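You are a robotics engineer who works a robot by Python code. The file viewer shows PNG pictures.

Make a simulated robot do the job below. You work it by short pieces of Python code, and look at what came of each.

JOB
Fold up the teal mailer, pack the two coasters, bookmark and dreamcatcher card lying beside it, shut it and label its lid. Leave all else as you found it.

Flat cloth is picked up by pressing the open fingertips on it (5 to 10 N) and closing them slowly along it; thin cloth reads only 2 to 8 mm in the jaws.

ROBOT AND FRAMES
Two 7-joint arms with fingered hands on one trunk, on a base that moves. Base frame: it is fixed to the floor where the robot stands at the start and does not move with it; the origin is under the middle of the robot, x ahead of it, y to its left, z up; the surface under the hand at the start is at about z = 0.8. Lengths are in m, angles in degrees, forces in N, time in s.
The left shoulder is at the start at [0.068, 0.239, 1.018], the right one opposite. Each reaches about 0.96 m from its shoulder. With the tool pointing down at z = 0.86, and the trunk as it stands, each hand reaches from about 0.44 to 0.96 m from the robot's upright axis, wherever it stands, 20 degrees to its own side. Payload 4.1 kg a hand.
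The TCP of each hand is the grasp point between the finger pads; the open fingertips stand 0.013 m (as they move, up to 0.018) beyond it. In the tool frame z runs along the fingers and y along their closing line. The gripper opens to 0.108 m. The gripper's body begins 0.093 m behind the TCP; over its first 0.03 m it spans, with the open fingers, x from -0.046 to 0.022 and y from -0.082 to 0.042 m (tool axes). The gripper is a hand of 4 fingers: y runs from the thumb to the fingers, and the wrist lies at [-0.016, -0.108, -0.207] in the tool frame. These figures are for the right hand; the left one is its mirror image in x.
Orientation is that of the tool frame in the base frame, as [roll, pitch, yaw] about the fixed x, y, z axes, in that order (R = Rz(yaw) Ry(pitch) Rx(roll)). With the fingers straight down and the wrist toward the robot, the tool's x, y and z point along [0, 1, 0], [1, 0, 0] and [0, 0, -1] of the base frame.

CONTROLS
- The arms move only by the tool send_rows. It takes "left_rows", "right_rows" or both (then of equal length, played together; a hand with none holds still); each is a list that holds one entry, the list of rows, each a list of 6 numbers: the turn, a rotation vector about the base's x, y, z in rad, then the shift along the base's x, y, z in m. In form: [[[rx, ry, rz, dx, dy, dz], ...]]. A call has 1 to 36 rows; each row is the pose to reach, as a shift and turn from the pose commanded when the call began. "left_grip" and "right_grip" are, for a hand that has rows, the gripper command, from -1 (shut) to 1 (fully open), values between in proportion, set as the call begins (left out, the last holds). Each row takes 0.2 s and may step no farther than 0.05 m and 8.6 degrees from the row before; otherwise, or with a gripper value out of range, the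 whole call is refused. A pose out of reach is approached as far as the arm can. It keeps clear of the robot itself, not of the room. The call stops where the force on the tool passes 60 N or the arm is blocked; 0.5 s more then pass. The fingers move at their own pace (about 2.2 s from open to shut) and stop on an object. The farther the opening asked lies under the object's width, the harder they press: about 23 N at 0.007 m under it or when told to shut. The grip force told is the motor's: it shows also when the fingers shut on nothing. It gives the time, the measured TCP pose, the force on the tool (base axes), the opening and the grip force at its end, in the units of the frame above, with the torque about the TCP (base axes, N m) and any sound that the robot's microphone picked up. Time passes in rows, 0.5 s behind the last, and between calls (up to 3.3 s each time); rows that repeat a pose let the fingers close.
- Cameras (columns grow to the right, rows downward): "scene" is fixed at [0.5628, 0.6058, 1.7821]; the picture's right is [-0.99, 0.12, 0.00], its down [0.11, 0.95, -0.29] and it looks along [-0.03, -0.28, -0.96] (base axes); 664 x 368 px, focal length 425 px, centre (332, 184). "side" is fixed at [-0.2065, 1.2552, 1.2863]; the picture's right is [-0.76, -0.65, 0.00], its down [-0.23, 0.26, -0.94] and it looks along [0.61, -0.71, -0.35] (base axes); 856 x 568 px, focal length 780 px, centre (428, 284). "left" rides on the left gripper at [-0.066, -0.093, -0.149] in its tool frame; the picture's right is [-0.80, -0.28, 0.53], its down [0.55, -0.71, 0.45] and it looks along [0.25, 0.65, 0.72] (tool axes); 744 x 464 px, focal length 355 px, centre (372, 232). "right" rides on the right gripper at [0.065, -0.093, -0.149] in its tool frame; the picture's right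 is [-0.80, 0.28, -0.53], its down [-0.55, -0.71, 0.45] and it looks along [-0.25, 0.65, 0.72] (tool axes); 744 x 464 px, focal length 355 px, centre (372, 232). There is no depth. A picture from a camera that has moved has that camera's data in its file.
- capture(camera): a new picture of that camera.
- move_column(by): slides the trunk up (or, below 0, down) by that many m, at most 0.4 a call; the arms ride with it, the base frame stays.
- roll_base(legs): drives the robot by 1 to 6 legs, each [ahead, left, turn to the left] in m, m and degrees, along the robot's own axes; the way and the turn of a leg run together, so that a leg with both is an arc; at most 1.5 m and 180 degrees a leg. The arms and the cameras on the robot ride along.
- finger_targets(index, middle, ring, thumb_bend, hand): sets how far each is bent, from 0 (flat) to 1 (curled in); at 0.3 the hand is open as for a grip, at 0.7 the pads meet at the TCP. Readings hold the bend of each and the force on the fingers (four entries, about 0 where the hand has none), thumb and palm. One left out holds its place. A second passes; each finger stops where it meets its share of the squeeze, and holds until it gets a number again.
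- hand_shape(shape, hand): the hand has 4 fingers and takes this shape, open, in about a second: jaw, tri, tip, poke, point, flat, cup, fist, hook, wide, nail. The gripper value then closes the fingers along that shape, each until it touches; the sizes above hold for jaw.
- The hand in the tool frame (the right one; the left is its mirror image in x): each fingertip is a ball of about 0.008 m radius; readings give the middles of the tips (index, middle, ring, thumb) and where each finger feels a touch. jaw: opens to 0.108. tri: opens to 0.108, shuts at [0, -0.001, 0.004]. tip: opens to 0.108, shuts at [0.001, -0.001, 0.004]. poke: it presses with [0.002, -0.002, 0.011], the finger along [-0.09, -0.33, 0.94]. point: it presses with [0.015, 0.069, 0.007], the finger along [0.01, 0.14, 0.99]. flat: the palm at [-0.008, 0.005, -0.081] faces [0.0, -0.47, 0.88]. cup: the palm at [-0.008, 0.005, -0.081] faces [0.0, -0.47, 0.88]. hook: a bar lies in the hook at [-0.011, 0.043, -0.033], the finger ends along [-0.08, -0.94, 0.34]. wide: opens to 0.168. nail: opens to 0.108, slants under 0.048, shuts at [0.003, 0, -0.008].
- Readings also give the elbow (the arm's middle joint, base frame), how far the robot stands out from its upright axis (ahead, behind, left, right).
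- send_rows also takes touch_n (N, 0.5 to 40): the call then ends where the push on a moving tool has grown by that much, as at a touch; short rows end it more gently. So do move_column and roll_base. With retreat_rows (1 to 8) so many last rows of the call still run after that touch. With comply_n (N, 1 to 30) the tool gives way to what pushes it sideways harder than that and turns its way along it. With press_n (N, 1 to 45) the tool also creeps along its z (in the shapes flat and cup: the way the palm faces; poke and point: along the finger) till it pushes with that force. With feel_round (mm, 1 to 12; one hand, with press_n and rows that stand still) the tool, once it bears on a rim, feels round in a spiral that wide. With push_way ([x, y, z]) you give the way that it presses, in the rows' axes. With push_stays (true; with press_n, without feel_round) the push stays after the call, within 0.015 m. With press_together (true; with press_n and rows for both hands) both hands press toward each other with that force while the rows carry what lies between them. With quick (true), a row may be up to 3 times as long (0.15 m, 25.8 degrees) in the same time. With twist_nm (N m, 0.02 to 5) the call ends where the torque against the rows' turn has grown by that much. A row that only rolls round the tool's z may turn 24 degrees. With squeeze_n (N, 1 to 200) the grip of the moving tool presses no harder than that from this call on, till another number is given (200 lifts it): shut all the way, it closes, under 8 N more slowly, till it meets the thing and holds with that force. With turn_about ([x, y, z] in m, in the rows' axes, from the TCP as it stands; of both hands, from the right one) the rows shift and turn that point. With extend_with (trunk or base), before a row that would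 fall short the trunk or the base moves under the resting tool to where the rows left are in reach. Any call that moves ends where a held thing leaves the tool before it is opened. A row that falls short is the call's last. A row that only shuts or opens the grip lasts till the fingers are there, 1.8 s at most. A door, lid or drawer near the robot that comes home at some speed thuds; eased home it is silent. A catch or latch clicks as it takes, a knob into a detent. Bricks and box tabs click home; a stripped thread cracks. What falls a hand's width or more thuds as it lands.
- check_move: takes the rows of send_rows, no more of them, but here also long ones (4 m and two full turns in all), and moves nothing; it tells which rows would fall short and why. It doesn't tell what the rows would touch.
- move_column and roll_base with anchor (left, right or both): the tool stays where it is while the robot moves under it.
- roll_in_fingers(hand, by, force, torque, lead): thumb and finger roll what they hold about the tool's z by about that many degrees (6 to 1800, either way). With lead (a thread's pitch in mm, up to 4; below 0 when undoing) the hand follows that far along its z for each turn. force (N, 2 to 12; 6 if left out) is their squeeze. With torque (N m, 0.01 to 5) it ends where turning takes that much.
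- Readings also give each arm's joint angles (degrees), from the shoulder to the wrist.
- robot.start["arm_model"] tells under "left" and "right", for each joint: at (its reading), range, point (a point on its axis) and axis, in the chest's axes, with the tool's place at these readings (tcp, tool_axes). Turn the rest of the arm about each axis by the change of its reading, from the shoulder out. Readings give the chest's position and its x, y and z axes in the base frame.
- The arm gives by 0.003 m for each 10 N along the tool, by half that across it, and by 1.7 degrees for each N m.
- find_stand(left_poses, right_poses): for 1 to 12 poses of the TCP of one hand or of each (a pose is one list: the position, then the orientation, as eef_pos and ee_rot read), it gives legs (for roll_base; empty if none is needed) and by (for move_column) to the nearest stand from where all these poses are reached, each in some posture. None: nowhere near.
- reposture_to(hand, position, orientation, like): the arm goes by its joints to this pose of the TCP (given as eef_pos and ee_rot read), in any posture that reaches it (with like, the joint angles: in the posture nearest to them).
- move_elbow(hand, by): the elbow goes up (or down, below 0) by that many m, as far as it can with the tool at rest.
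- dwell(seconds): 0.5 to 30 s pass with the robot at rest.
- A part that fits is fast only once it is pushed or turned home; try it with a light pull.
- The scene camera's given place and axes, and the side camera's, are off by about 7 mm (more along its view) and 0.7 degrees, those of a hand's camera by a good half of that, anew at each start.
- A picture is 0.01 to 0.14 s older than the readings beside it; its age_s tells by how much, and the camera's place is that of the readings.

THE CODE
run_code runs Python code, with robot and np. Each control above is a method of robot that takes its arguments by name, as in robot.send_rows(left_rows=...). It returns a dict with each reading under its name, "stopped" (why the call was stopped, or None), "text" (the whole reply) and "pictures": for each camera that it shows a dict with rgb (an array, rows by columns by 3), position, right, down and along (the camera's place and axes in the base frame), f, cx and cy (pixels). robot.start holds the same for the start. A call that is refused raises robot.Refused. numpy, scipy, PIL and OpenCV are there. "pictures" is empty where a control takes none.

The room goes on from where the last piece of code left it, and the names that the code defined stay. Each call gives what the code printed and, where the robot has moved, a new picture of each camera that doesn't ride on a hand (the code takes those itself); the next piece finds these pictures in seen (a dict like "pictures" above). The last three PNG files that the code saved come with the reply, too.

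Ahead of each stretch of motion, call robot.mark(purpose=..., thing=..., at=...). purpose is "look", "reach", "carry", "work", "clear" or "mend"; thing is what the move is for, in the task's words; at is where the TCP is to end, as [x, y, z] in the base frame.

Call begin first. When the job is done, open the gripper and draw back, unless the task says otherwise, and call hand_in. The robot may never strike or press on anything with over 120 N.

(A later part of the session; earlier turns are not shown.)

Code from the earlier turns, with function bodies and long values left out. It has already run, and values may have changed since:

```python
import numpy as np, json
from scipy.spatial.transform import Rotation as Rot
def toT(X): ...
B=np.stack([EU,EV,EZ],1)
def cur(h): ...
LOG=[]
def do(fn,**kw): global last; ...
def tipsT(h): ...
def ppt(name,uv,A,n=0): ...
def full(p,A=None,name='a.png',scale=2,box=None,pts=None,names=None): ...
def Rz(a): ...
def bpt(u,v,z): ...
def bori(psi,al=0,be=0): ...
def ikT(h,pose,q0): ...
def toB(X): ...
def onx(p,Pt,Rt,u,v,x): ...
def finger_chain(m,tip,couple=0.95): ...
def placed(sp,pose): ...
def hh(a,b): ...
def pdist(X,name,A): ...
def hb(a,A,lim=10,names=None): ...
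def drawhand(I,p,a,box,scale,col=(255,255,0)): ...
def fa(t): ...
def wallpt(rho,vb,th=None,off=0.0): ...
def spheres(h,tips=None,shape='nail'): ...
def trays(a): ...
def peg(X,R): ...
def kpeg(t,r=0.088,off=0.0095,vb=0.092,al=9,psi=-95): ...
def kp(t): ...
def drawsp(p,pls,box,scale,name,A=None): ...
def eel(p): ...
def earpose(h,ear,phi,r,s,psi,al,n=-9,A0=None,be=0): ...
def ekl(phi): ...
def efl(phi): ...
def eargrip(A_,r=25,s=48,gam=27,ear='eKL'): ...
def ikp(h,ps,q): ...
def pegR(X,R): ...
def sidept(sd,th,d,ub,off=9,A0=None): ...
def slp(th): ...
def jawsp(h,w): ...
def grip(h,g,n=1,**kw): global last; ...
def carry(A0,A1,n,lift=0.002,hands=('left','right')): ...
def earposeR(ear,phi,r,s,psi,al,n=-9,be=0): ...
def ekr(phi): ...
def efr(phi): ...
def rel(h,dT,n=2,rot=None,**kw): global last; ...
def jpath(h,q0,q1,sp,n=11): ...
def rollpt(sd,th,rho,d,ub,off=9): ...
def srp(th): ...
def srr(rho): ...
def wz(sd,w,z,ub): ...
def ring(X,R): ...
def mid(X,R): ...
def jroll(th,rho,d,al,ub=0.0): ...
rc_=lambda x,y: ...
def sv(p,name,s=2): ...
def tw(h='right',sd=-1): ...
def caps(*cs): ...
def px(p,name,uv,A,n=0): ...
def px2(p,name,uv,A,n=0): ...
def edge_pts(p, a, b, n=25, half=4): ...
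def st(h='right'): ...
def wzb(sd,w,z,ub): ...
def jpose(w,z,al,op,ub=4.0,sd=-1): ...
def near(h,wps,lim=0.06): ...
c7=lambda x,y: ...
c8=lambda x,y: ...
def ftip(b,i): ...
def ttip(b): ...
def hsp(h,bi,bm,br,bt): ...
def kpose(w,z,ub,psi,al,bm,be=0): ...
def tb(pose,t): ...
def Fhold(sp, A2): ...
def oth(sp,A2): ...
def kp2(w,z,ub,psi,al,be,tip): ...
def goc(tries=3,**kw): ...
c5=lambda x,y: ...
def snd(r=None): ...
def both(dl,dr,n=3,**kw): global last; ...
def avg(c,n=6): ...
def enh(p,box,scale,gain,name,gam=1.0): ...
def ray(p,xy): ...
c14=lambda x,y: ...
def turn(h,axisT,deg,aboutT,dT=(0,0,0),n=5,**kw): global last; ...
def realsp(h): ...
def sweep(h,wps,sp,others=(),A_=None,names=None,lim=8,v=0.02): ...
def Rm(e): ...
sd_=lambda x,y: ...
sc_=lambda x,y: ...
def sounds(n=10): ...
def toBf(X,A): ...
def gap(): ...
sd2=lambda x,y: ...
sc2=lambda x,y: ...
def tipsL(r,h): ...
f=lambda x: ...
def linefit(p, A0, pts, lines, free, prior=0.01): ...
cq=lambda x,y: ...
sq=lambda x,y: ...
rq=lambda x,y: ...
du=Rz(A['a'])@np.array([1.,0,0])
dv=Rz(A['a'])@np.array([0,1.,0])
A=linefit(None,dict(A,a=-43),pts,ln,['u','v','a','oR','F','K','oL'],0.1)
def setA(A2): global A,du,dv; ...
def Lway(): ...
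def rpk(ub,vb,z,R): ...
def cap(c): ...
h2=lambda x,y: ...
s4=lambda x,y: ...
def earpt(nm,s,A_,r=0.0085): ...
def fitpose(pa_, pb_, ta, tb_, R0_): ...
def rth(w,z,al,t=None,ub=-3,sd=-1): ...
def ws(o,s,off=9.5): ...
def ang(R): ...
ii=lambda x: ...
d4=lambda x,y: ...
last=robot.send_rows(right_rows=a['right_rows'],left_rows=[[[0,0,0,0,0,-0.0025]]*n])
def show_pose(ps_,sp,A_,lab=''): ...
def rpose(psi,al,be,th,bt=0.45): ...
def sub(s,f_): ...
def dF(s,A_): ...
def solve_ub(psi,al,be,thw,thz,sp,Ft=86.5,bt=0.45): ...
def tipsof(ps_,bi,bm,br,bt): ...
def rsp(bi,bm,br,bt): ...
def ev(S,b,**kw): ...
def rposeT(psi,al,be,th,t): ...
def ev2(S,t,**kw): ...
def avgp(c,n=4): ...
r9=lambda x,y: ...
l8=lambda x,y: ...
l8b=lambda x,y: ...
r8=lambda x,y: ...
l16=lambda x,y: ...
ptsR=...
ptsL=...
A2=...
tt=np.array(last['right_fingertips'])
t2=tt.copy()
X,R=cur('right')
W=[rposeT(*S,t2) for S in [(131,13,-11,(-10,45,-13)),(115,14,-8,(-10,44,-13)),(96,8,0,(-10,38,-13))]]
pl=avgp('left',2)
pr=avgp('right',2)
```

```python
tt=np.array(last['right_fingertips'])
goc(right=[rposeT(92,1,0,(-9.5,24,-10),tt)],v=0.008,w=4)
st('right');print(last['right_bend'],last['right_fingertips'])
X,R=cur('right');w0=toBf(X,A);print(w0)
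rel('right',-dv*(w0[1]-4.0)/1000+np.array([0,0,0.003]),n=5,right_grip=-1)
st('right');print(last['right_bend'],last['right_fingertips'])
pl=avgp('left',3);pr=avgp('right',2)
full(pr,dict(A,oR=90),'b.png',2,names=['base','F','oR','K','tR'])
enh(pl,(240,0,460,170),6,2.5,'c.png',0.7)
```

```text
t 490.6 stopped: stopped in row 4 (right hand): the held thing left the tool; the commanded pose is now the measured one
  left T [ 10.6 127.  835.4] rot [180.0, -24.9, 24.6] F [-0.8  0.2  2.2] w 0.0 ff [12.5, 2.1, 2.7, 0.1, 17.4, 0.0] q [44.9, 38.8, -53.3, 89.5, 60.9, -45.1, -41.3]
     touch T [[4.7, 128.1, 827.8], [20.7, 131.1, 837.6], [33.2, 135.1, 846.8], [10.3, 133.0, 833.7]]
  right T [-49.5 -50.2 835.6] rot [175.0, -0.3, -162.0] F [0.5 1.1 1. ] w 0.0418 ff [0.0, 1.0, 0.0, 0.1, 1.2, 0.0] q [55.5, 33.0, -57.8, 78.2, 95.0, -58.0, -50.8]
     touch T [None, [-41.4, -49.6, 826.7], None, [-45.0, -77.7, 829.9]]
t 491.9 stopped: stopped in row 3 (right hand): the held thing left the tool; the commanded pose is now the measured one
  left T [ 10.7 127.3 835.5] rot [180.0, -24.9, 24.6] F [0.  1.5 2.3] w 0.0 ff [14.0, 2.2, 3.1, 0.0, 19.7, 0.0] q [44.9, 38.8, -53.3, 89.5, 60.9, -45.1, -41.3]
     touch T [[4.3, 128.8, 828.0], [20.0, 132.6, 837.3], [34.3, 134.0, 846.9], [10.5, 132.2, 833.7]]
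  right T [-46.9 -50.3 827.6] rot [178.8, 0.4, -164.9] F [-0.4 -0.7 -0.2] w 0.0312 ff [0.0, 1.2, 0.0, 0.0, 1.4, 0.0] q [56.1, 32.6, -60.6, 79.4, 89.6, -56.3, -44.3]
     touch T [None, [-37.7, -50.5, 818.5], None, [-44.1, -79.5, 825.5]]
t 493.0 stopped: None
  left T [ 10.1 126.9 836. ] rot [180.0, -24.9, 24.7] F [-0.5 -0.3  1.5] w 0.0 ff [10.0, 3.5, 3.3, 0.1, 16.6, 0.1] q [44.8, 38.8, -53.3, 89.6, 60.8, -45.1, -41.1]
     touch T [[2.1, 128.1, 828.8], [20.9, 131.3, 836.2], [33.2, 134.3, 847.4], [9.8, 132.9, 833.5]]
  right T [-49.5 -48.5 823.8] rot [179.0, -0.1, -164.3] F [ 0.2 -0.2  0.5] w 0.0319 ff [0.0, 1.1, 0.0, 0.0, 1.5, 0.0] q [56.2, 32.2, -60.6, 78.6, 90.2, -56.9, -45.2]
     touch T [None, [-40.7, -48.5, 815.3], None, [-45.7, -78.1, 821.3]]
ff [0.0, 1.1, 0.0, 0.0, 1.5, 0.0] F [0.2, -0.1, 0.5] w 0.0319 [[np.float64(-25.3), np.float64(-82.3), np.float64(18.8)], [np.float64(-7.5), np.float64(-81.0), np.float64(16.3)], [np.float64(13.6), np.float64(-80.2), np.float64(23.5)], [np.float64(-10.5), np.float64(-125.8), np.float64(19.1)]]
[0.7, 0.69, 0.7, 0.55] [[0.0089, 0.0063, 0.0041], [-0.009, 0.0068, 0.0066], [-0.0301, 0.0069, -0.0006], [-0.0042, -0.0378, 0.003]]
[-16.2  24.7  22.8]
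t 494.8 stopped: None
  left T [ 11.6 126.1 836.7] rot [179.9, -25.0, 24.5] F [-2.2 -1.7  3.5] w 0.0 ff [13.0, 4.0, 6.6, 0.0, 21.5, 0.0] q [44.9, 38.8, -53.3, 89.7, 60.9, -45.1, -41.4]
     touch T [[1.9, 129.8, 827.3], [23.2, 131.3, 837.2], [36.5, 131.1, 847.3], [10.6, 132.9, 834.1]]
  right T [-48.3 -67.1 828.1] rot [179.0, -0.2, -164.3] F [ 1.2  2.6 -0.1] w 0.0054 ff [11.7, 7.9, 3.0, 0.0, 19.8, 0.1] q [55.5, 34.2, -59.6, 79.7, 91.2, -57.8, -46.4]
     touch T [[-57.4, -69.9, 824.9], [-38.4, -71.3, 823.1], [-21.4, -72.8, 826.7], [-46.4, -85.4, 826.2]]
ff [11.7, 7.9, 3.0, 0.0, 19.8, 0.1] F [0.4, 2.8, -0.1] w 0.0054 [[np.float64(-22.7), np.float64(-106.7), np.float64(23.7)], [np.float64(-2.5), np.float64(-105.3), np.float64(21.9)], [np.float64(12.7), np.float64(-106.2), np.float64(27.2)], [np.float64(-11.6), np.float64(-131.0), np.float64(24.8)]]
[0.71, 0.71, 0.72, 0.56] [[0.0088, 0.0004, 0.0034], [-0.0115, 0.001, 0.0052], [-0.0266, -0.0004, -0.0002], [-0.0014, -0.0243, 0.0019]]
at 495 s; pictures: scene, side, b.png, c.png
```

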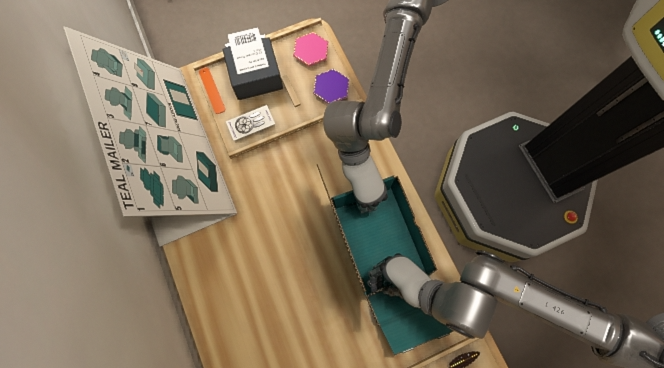

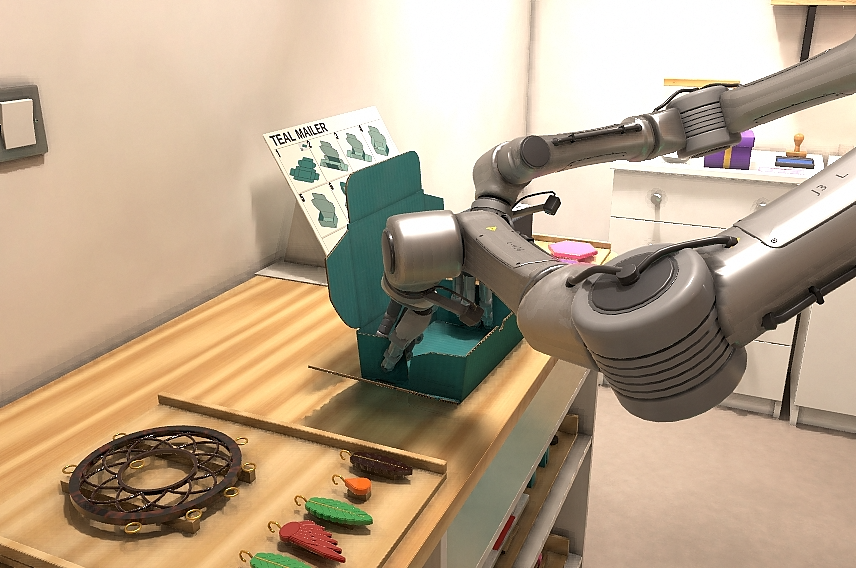

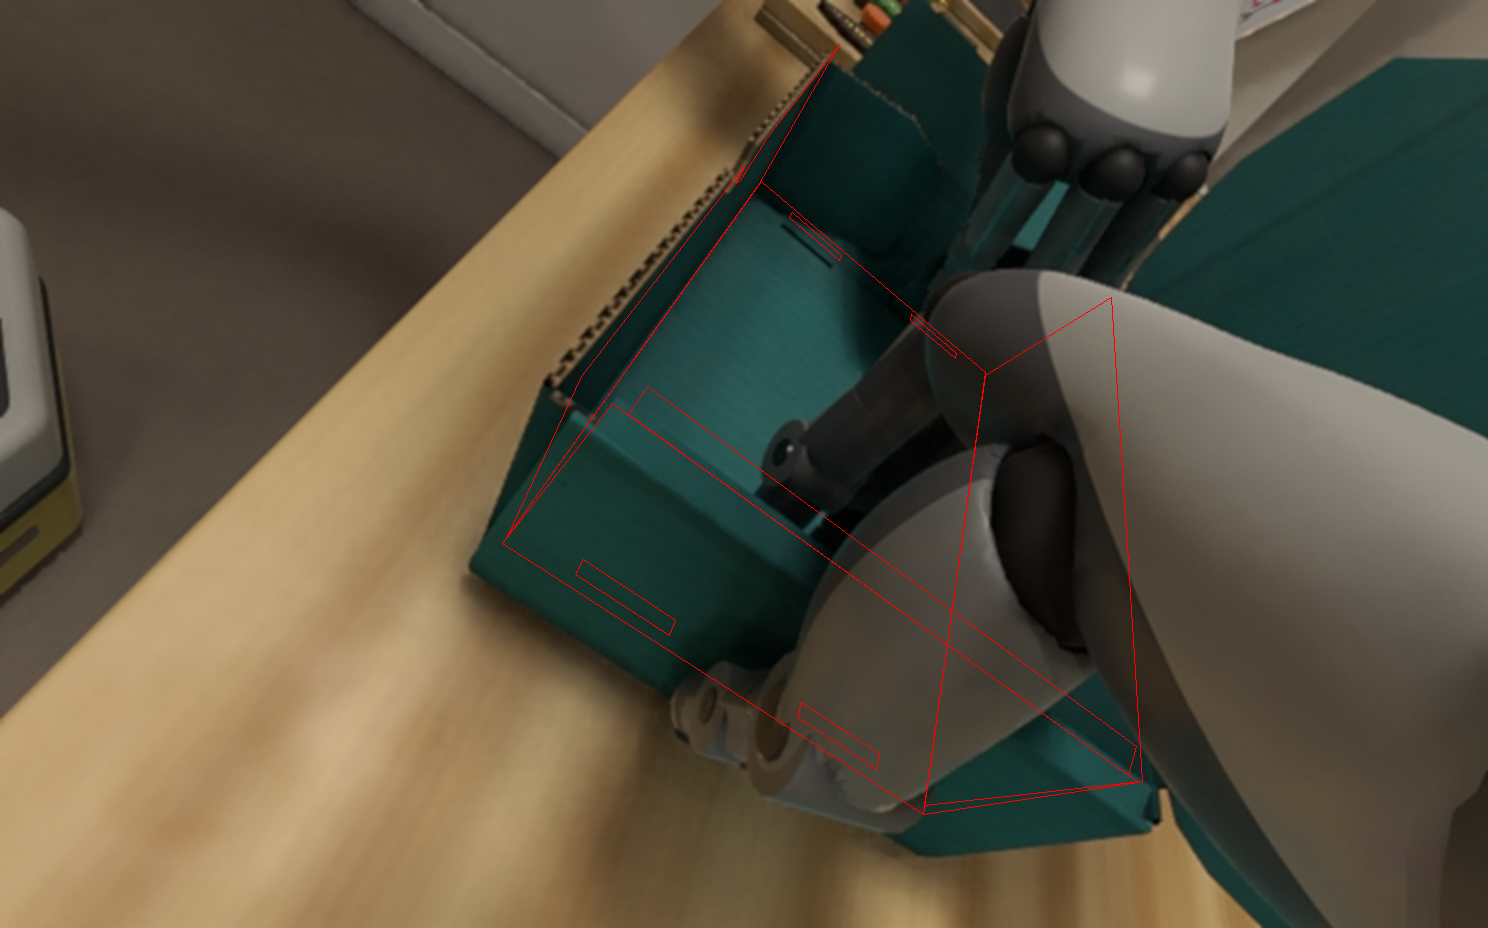

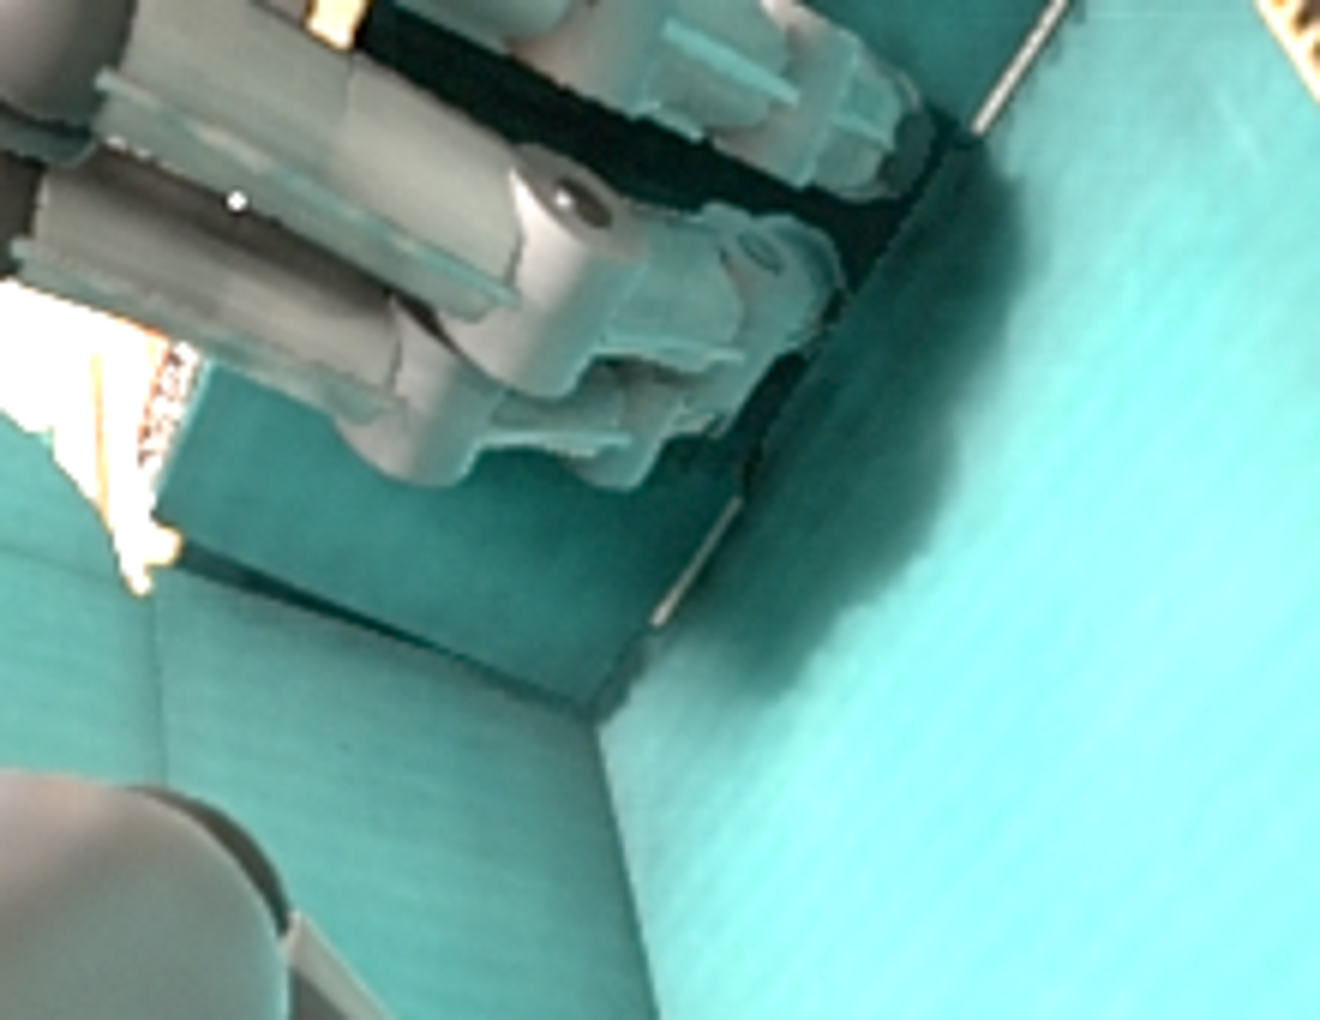

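```python
tp=tipsT('right')[3]
turn('right',du,10,tp,n=4)
st('right');print(last['right_fingertips'],ang(Rz(-A['a'])@cur('right')[1]))
pl=avgp('left',3)
enh(pl,(240,0,460,170),6,2.5,'c.png',0.7)
```

```text
t 496.1 stopped: None
  left T [ 11.7 126.5 836.7] rot [-180.0, -24.9, 24.5] F [-0.4 -2.7  3.5] w 0.0 ff [12.8, 5.1, 4.9, 0.1, 20.1, 0.0] q [44.9, 38.8, -53.3, 89.6, 61.0, -45.1, -41.4]
     touch T [[5.2, 129.8, 829.7], [22.5, 131.8, 836.6], [35.7, 132.2, 846.8], [11.4, 133.0, 834.1]]
  right T [-49.  -67.9 833. ] rot [169.4, 0.2, -164.3] F [ 1.5  3.3 -0.2] w 0.0056 ff [10.3, 6.6, 4.6, 0.1, 19.4, 0.0] q [51.4, 35.2, -53.4, 79.0, 98.3, -56.2, -55.4]
     touch T [[-57.5, -72.1, 830.3], [-38.3, -72.3, 828.1], [-20.7, -73.4, 833.5], [-47.9, -83.4, 828.6]]
ff [10.3, 6.6, 4.6, 0.1, 19.4, 0.0] F [0.5, 3.6, -0.2] w 0.0056 [[np.float64(-22.7), np.float64(-106.2), np.float64(28.7)], [np.float64(-3.3), np.float64(-106.7), np.float64(27.7)], [np.float64(14.2), np.float64(-106.4), np.float64(32.8)], [np.float64(-12.6), np.float64(-127.6), np.float64(27.6)]]
[[0.0081, 0.0012, 0.0036], [-0.0113, -0.0003, 0.0044], [-0.0288, 0.0003, -0.0007], [-0.0011, -0.0204, 0.0007]] (92, 11, 0)
at 496 s; pictures: scene, side, c.png
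```

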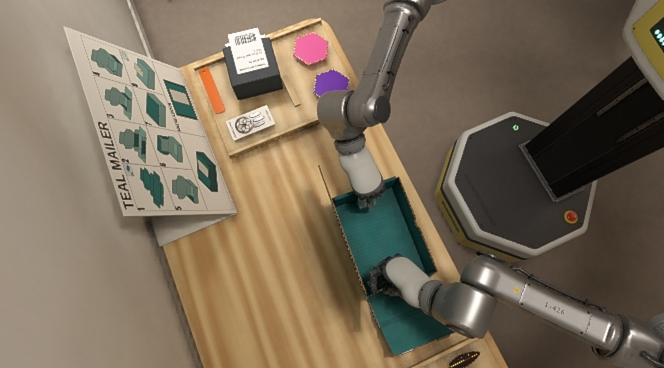

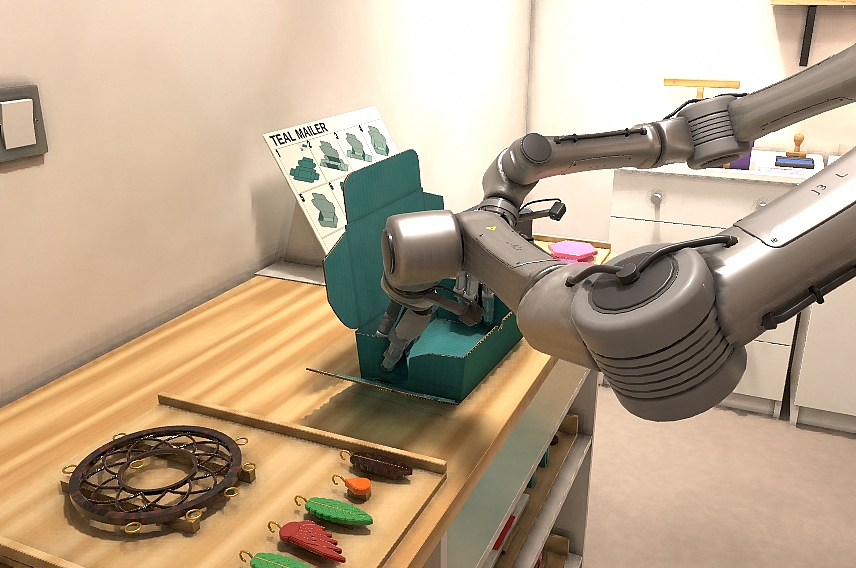

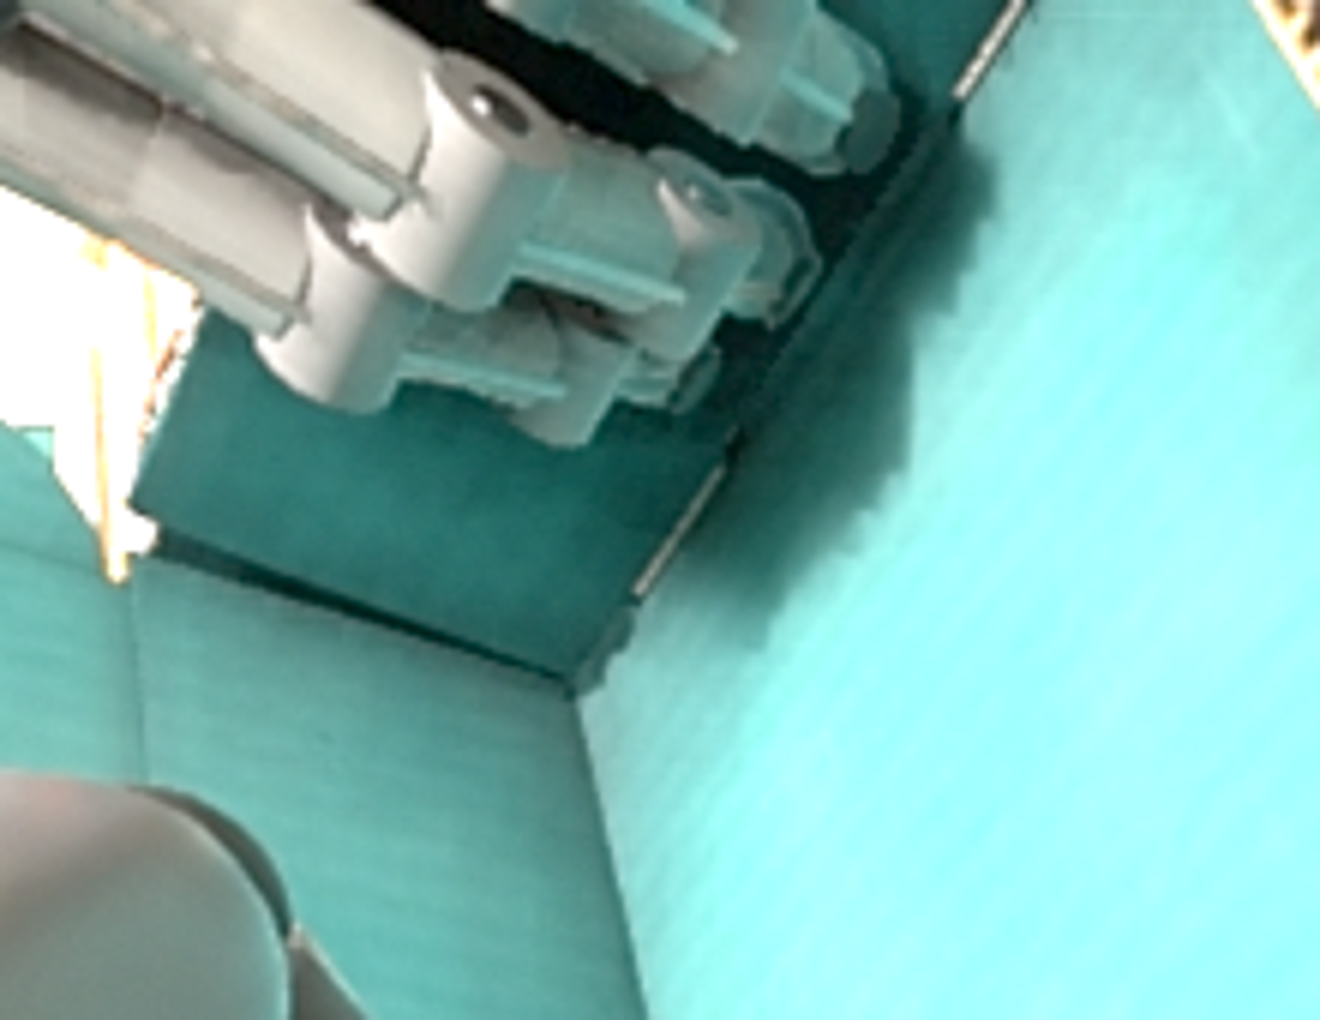

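```python
tp=tipsT('right')[3]
turn('right',du,-15,tp,dT=np.array([0,0,-0.006])+dv*0.002,n=5)
st('right');print(last['right_fingertips'],ang(Rz(-A['a'])@cur('right')[1]))
pl=avgp('left',3);pr=avgp('right',3)
enh(pl,(240,0,460,170),6,2.5,'c.png',0.7)
full(pr,None,'b.png',2)
```

```text
t 497.6 stopped: None
  left T [ 10.2 128.  835.1] rot [-179.8, -24.9, 24.4] F [ 0.3 -2.   3.1] w 0.0 ff [14.1, 4.5, 4.4, 0.0, 20.9, 0.0] q [45.0, 38.8, -53.4, 89.6, 61.0, -45.2, -41.4]
     touch T [[5.7, 130.4, 829.2], [20.9, 131.4, 835.4], [33.6, 132.1, 845.9], [9.6, 134.6, 832.0]]
  right T [-48.3 -67.  821.3] rot [-176.3, 0.0, -164.5] F [ 1.1  1.5 -0.7] w 0.0049 ff [10.8, 4.6, 3.1, 0.0, 16.3, 0.0] q [56.9, 33.0, -62.0, 79.5, 87.0, -59.2, -42.4]
     touch T [[-56.4, -72.3, 818.1], [-39.8, -72.9, 816.8], [-21.8, -74.4, 822.8], [-47.8, -83.4, 821.3]]
ff [10.8, 4.6, 3.1, 0.0, 16.3, 0.0] F [0.6, 1.8, -0.7] w 0.0049 [[np.float64(-22.2), np.float64(-106.6), np.float64(18.4)], [np.float64(-3.0), np.float64(-106.7), np.float64(16.9)], [np.float64(13.9), np.float64(-107.7), np.float64(21.3)], [np.float64(-12.7), np.float64(-128.0), np.float64(20.5)]]
[[0.0083, 0.0006, 0.0019], [-0.0109, -0.0001, 0.0034], [-0.0277, -0.002, -0.0009], [-0.0004, -0.0213, 0.0012]] (92, -4, 0)
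at 498 s; pictures: scene, side, c.png, b.png
```

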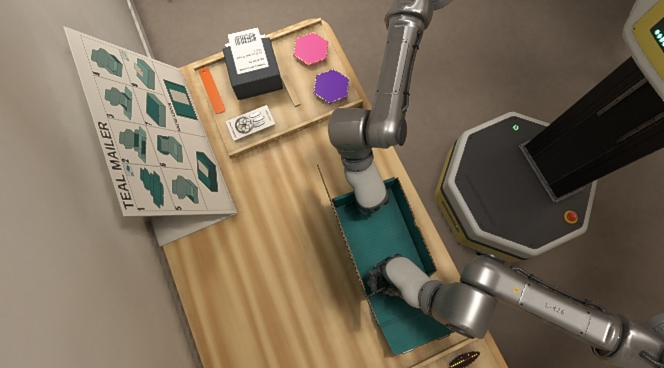

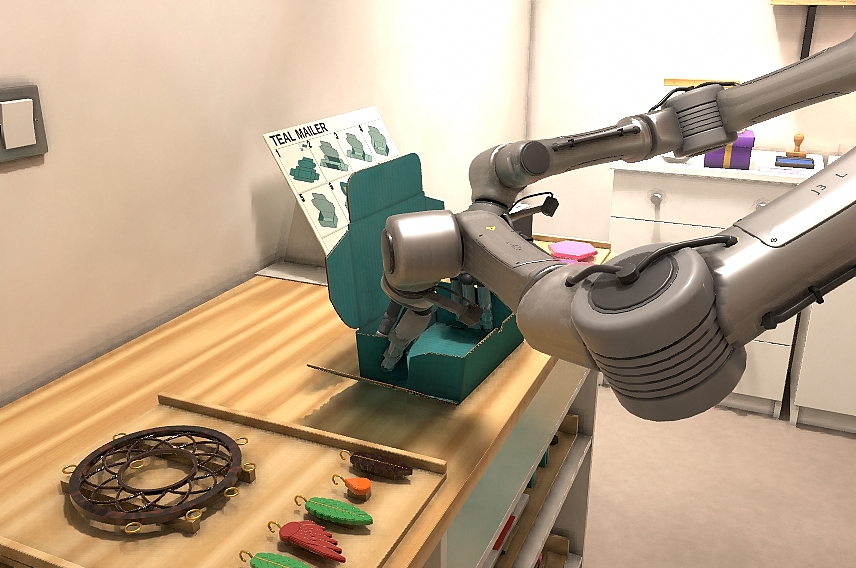

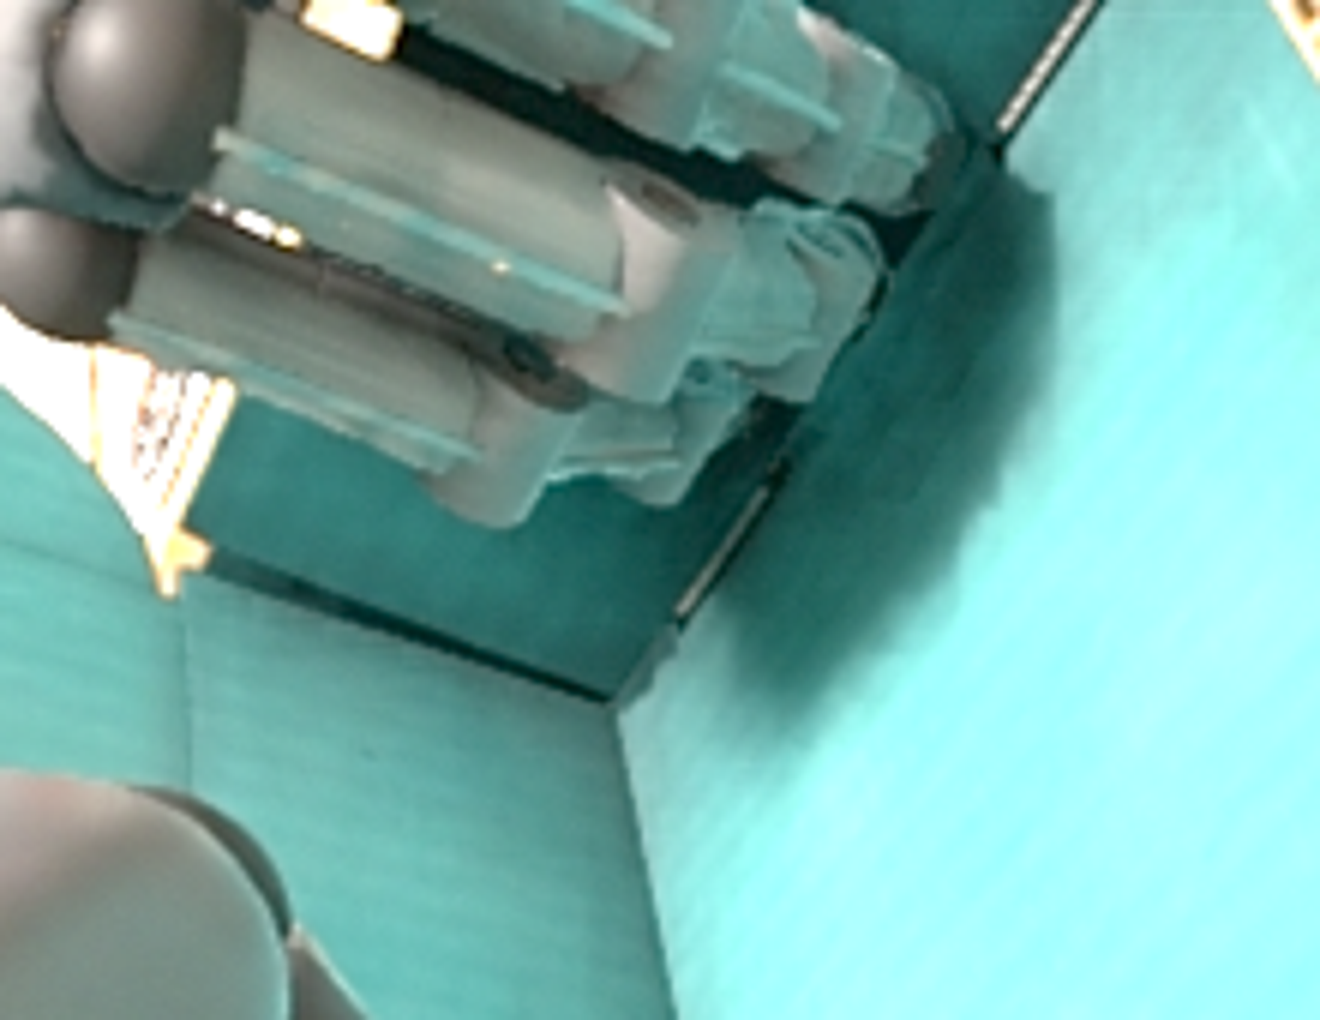

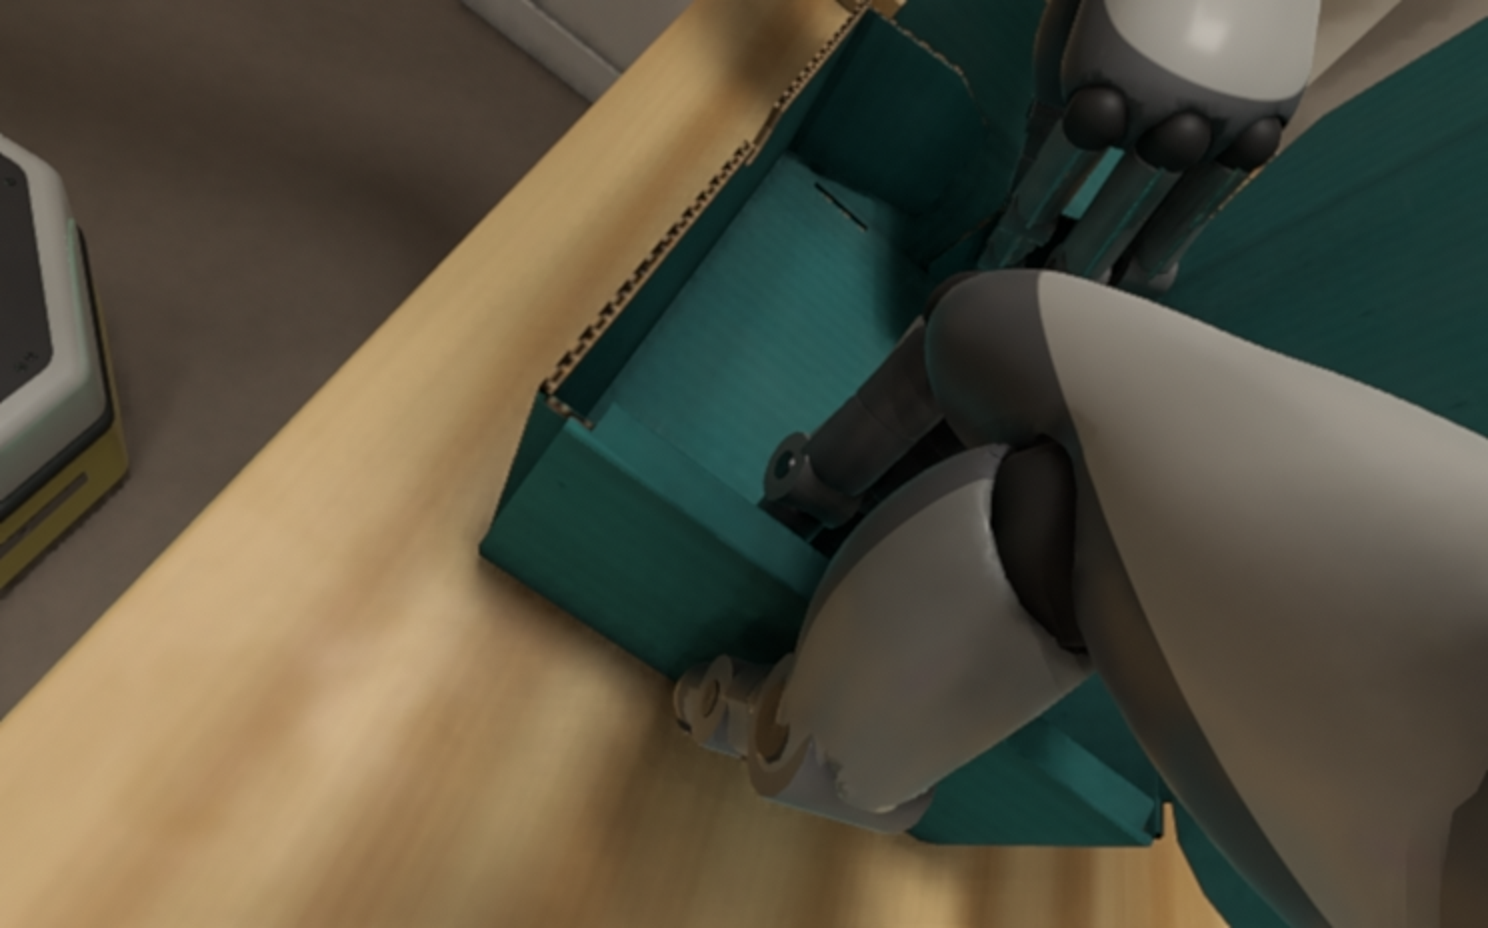

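```python
def poseof(r,h):
    return toT(np.array(r[h+'_eef_pos'])),B.T@Rot.from_euler('xyz',r[h+'_ee_rot'],degrees=True).as_matrix()
for i in range(156,172):
    r=LOG[i]
    pl_,Rl=poseof(r,'left');pr_,Rr=poseof(r,'right')
    print(i,round(r['time']),r['left_shape'],np.round(pl_*1000),ang(Rl),np.round(B.T@np.array(r['left_contact_force'])),r['left_finger forces'],r['left_joint angles'],'| R',np.round(pr_*1000),ang(Rr),r['right_gripper_width'])
print(LOG[164]['left_fingertips'],LOG[164]['left_bend'])
ptsR=[('base',(-74,-113),-1,h2(481,550),pr),('oR',(-74,-183),-1,h2(568,418),pr),('tR',(-70.5,-190),-1,h2(612,402),pr),('F',(-142.5,-110.5),0,h2(545,388),pr),('F',(-142.5,110.5),0,h2(868,5),pr),('oR',(74,-183),-1,h2(1153,843),pr),('base',(-23,104),1.3,h2(868,232),pr),('base',(-54,104),1.3,h2(815,186),pr),('eFL',(-137,155),0,h2(963,73),pr)]
A2=linefit(None,dict(A,F=83,oR=90,K=86,tR=80,iR=100,eFL=80),pts=ptsR,lines=[],free=['u','v','a','F','oR','tR','eFL','roll'],prior=0.1)
full(pl,A2,'c.png',2,names=['base','F','oR','K','iR','eFL','oL'])
```

```text
156 317 jaw [-102.  -66.  883.] (-63, 20, -3) [ 0.  0. -0.] [0.0, 0.0, 0.0, 0.1, 0.1, 0.0] [51.4, 36.2, -71.8, 102.8, 42.8, -28.1, 23.2] | R [-190.  -62.  828.] (95, 2, 0) 0.0872
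157 330 jaw [-105.  -84.  890.] (-69, 20, -4) [-1.  0. -0.] [0.0, 0.1, 0.0, 0.1, 0.1, 0.0] [59.8, 36.5, -79.0, 100.4, 57.5, -21.2, 14.2] | R [-190.  -62.  828.] (95, 2, 0) 0.0871
158 332 jaw [-103.  -86.  882.] (-69, 20, -4) [0. 1. 2.] [0.0, 0.1, 0.0, 0.1, 0.0, 0.0] [59.4, 36.0, -79.3, 99.5, 57.5, -20.6, 13.6] | R [-190.  -62.  828.] (95, 2, 0) 0.0871
159 335 jaw [-105.  -86.  880.] (-70, 21, -4) [ 2. -0. 19.] [22.8, 0.0, 0.1, 0.1, 0.0, 0.0] [59.0, 35.8, -79.4, 98.9, 57.8, -19.3, 12.9] | R [-190.  -62.  828.] (95, 2, 0) 0.0871
160 341 jaw [-106.  -86.  880.] (-69, 21, -4) [-1.  0. 21.] [23.5, 0.0, 0.0, 0.1, 0.0, 0.1] [59.0, 35.8, -79.5, 98.9, 58.0, -19.1, 12.8] | R [-189.  -62.  827.] (95, 2, 0) 0.1115
161 342 jaw [-106.  -86.  880.] (-69, 21, -4) [-0. -0. 21.] [22.8, 0.0, 0.0, 0.1, 0.0, 0.0] [59.0, 35.8, -79.5, 98.9, 58.0, -19.1, 12.7] | R [-188.  -56.  833.] (82, 2, 0) 0.1109
162 355 jaw [-105.  -83.  893.] (-69, 20, -4) [ 0.  1. -0.] [0.0, 0.0, 0.0, 0.0, 0.1, 0.0] [59.7, 36.7, -78.7, 100.9, 57.4, -21.6, 14.3] | R [-187.  -56.  833.] (82, 2, 0) 0.1109
163 357 jaw [-106.  -84.  893.] (-69, 20, -4) [-1.  0.  0.] [0.1, 0.0, 0.0, 0.0, 0.0, 0.0] [59.7, 36.6, -78.7, 100.8, 57.4, -21.5, 14.3] | R [-188.  -56.  832.] (82, 2, 0) 0.0985
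164 367 jaw [-108.  -89.  888.] (-69, 20, -4) [ 1. -0. -0.] [0.0, 0.0, 0.0, 0.1, 0.0, 0.0] [58.9, 35.8, -78.3, 100.5, 56.0, -21.9, 14.8] | R [-188.  -55.  832.] (82, 2, 0) 0.0985
165 369 jaw [-108.  -88.  882.] (-69, 21, -4) [ 1.  2. 15.] [23.6, 0.0, 0.0, 0.0, 0.0, 0.0] [58.6, 35.5, -78.8, 99.4, 56.9, -20.3, 13.7] | R [-188.  -55.  832.] (82, 2, 0) 0.0987
166 375 jaw [-108.  -91.  883.] (-69, 21, -4) [ 0.  2. 14.] [0.0, 0.0, 0.0, 0.0, 0.1, 0.1] [58.7, 35.5, -78.8, 99.3, 57.0, -20.3, 13.6] | R [-188.  -55.  832.] (82, 2, 0) 0.1027
167 383 jaw [-109.  -89.  893.] (-69, 20, -4) [-0. -0.  0.] [0.0, 0.0, 0.0, 0.1, 0.0, 0.1] [59.1, 35.9, -78.0, 100.9, 56.0, -22.4, 15.1] | R [-187.  -55.  832.] (82, 2, 0) 0.1021
168 389 jaw [-90. 269. 895.] (-78, 40, 0) [-1. -1. -1.] [0.0, 0.1, 0.1, 0.1, 0.0, 0.1] [31.8, 55.6, -31.7, 76.9, 140.7, -63.1, -87.5] | R [-188.  -56.  891.] (82, 2, 0) 0.1021
169 391 jaw [-90. 269. 895.] (-78, 40, 0) [-0. -1.  0.] [0.1, 0.1, 0.0, 0.0, 0.0, 0.0] [31.8, 55.6, -31.7, 76.9, 140.7, -63.1, -87.5] | R [-150.  -86.  860.] (49, 0, 0) 0.032
170 393 jaw [-90. 269. 895.] (-78, 40, 0) [-0. -0. -1.] [0.0, 0.0, 0.1, 0.0, 0.0, 0.1] [31.8, 55.6, -31.7, 76.9, 140.7, -63.1, -87.5] | R [-150.  -85.  860.] (50, 0, 0) 0.0039
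171 396 jaw [-90. 269. 895.] (-78, 40, 0) [-0. -1.  0.] [0.0, 0.0, 0.0, 0.0, 0.1, 0.1] [31.7, 55.8, -31.7, 77.3, 140.7, -62.9, -87.4] | R [ -15. -139.  860.] (102, 0, 0) 0.0015
[[-0.01, 0.0086, 0.0064], [0.0109, -0.0017, 0.002], [0.0273, 0.0038, -0.0012], [-0.0029, 0.0022, 0.0011]] [0.67, 0.73, 0.71, 0.7]
{'u': np.float64(-30.3), 'v': np.float64(30.6), 'a': np.float64(-4.6), 'F': np.float64(84.2), 'oR': np.float64(89.8), 'tR': np.float64(91.7), 'eFL': np.float64(72.3), 'roll': np.float64(-0.4)} res [-1.6 -1.3  1.6  2.   0.5 -0.2  0.  -0.2  2.1 -2.3 -2.5  0.1 -0.8  1.2
 -0.5  0.6 -1.4  0.2]
at 498 s; pictures: c.png
```

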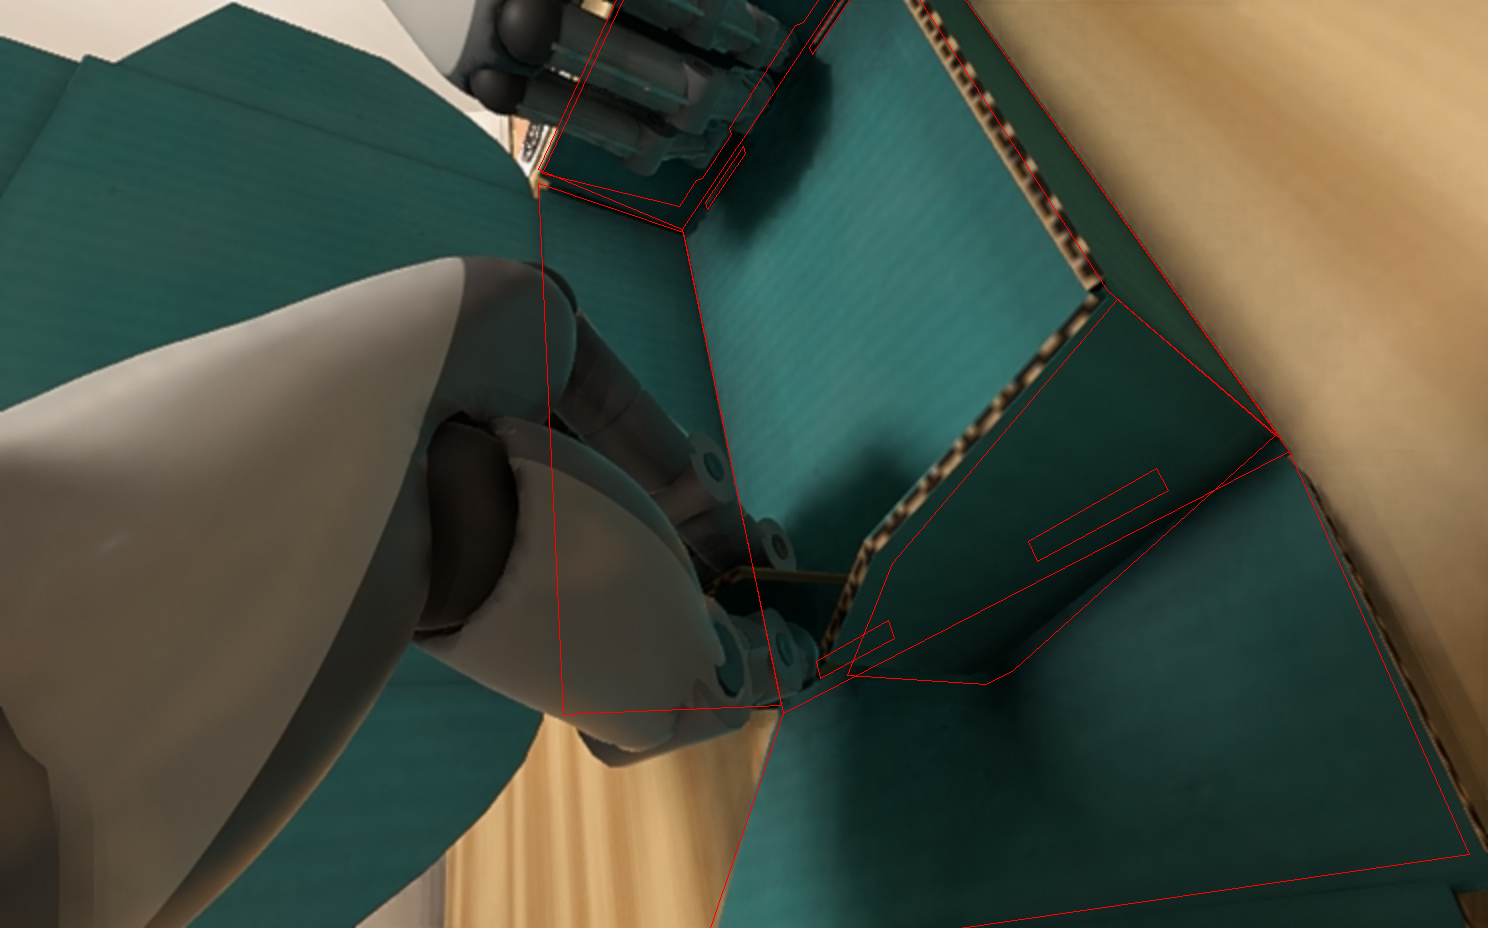

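```python
Acur=dict(A2,roll=0,tR=88,iR=92,oR=90,K=86,lid=3,oL=33,eFL=76,eKL=80)
def evalL(Ab,fwd):
    setA(Ab);q=np.array([31.8,55.6,-31.7,76.9,140.7,-63.1,-87.5]);out=[]
    for w,z,al,op in Lway():
        ps_=jpose(w,z,al,op,ub=12,sd=1);s=placed(jawsp('left',op),ps_)
        r=ikT('left',(ps_[0]-np.array([fwd,0,0]),ps_[1]),q);q=r[0]
        wr=ps_[0]+ps_[1]@np.array([0.016,-0.108,-0.207])
        out.append((w,z,trays(s),hb(s,A,8,['lid','dL','K','F']),round(float(r[1]),3),round(float(np.linalg.norm(wr-np.array([-0.655+fwd,0.24,1.25]))),3),[int(x) for x in q]))
    for o in out: print('  ',o)
for Ab,fwd in [(Acur,0.08),(dict(Acur,u=-0.03,v=-0.03,a=0),0.08)]:
    print(Ab['u'],Ab['v'],Ab['a'],fwd);evalL(Ab,fwd)
setA(Acur)
```

```text
-0.030336047824451696 0.030590587859555242 -4.596786689403492 0.08
   (-135, 72, {'Lrail': (14, 't3'), 'Litems': (-8, 't3')}, {}, 0.0, 0.735, [45, 36, -11, 33, 113, -105, -102])
   (-100, 108, {}, {}, 0.0, 0.705, [38, 38, -12, 55, 119, -97, -89])
   (-55, 125, {}, {}, 0.0, 0.681, [35, 37, -11, 66, 118, -91, -81])
   (-9, 127, {}, {}, 0.0, 0.665, [33, 34, -12, 73, 115, -87, -77])
   (25, 127, {}, {}, 0.0, 0.651, [33, 33, -14, 78, 112, -83, -73])
   (50, 105, {}, {}, 0.0, 0.65, [33, 31, -17, 79, 109, -80, -73])
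   (55, 83, {}, {}, 0.0, 0.651, [33, 31, -20, 78, 107, -78, -74])
   (56, 58, {}, {}, 0.0, 0.626, [39, 38, -36, 87, 98, -69, -61])
   (46, 35, {}, {}, 0.0, 0.614, [47, 42, -52, 91, 90, -65, -49])
   (16, 30, {}, {}, 0.0, 0.617, [47, 43, -53, 90, 91, -64, -52])
-0.03 -0.03 0 0.08
   (-135, 72, {'Lrail': (4, 't2'), 'Litems': (12, 't2')}, {}, 0.0, 0.682, [29, 36, -9, 65, 115, -89, -86])
   (-100, 108, {}, {}, 0.0, 0.655, [28, 35, -8, 75, 114, -85, -78])
   (-55, 125, {}, {}, 0.0, 0.637, [28, 33, -9, 82, 112, -81, -72])
   (-9, 127, {}, {}, 0.0, 0.627, [28, 30, -12, 85, 108, -77, -69])
   (25, 127, {}, {}, 0.0, 0.619, [29, 29, -15, 88, 105, -73, -65])
   (50, 105, {}, {}, 0.0, 0.622, [30, 27, -19, 87, 102, -71, -65])
   (55, 83, {}, {}, 0.0, 0.625, [31, 28, -22, 86, 100, -69, -65])
   (56, 58, {}, {}, 0.0, 0.607, [39, 35, -39, 93, 90, -62, -50])
   (46, 35, {}, {}, 0.0, 0.603, [48, 37, -55, 94, 82, -60, -37])
   (16, 30, {}, {}, 0.0, 0.603, [48, 39, -56, 94, 84, -59, -38])
at 498 s; pictures: none, as the robot has not moved
```

```python
def pokesp(h):
    sg=1 if h=='right' else -1
    return spheres(h,[[0.002*sg,0.0,0.003],[-0.01*sg,-0.008,-0.028],[-0.028*sg,-0.008,-0.03],[-0.003*sg,-0.03,-0.02]],'jaw')
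def ppk(h,ub,vb,z,R):
    # tip ball centre at (ub,vb,z)
    sg=1 if h=='right' else -1
    return bpt(ub/1000,vb/1000,0.801+z/1000)-R@np.array([0.0027*sg,0.0006,0.0035]),R
Ag=dict(Acur,u=0.0,v=-0.045,a=0.0);FW=0.13
cr=carry(Acur,Ag,6,0.0,('right',))['right']
tR_=np.array(last['right_fingertips']);sR=placed(spheres('right',tR_,'jaw'),cr[-1])
setA(Ag)
q0=np.array(last['left_joint angles'])
for psi in (-30,-50,-70):
  for al,be in ((25,0),(35,0),(35,-15),(45,0)):
    ps_=ppk('left',-52,-105,80,bori(psi,al,be));s=placed(pokesp('left'),ps_)
    print(psi,al,be,hh(s,sR),hb(s,A,8),ikp('left',(ps_[0]-np.array([FW,0,0]),ps_[1]),q0))
setA(Acur)
```

```text
-30 25 0 (-8, 'r2', 'palm') {'oR': (5, 'i3'), 'tR': (2, 'i3'), 'iR': (2, 'i3')} (array([ 26.,   9., -64., 106., -19., -64.,  53.]), 0.0, 32)
-30 35 0 (-2, 'r2', 'palm') {'F': (5, 't3'), 'oR': (5, 'i3'), 'tR': (2, 'i3'), 'iR': (2, 'i3')} (array([ 19.,   8., -62., 103., -33., -51.,  56.]), 0.0, 31)
-30 35 -15 (-8, 'r2', 'palm') {'F': (4, 't3'), 'oR': (5, 'i3'), 'tR': (2, 'i3'), 'iR': (2, 'i3')} (array([ 16.,   9., -58., 104., -27., -43.,  62.]), 0.0, 32)
-30 45 0 (5, 'r2', 'palm') {'F': (-1, 't3'), 'oR': (5, 'i3'), 'tR': (2, 'i3'), 'iR': (2, 'i3')} (array([ 10.,   5., -56.,  97., -51., -34.,  63.]), 0.0, 28)
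-50 25 0 (-16, 'r1', 'palm') {'oR': (5, 'i3'), 'tR': (2, 'i3'), 'iR': (2, 'i3')} (array([ 28.,  15., -60., 109.,   4., -50.,  31.]), 0.0, 35)
-50 35 0 (-10, 'r2', 'palm') {'F': (8, 't3'), 'oR': (5, 'i3'), 'tR': (2, 'i3'), 'iR': (2, 'i3')} (array([ 19.,  12., -55., 107.,  -2., -37.,  26.]), 0.0, 35)
-50 35 -15 (-19, 'r2', 'palm') {'F': (7, 't3'), 'oR': (5, 'i3'), 'tR': (2, 'i3'), 'iR': (2, 'i3')} (array([ 19.,  13., -52., 107.,  10., -34.,  29.]), 0.0, 36)
-50 45 0 (-6, 'r2', 'palm') {'F': (1, 't3'), 'oR': (5, 'i3'), 'tR': (2, 'i3'), 'iR': (2, 'i3')} (array([ 11.,   8., -50., 105.,  -2., -23.,  16.]), 0.0, 31)
-70 25 0 (-18, 'r2', 'palm') {'oR': (5, 'i3'), 'tR': (2, 'i3'), 'iR': (2, 'i3')} (array([ 34.,  20., -57., 108.,  37., -43.,   4.]), 0.0, 36)
-70 35 0 (-16, 'r2', 'palm') {'oR': (5, 'i3'), 'tR': (2, 'i3'), 'iR': (2, 'i3')} (array([ 28.,  20., -54., 108.,  40., -32.,  -4.]), 0.0, 36)
-70 35 -15 (-20, 'r1', 'palm') {'oR': (5, 'i3'), 'tR': (2, 'i3'), 'iR': (2, 'i3')} (array([ 30.,  21., -52., 105.,  56., -32.,  -3.]), 0.0, 39)
-70 45 0 (-14, 'r2', 'palm') {'F': (-1, 't1'), 'oR': (5, 'i3'), 'tR': (2, 'i3'), 'iR': (2, 'i3')} (array([ 25.,  20., -53., 106.,  50., -21., -17.]), 0.0, 38)
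at 498 s; pictures: none, as the robot has not moved
```

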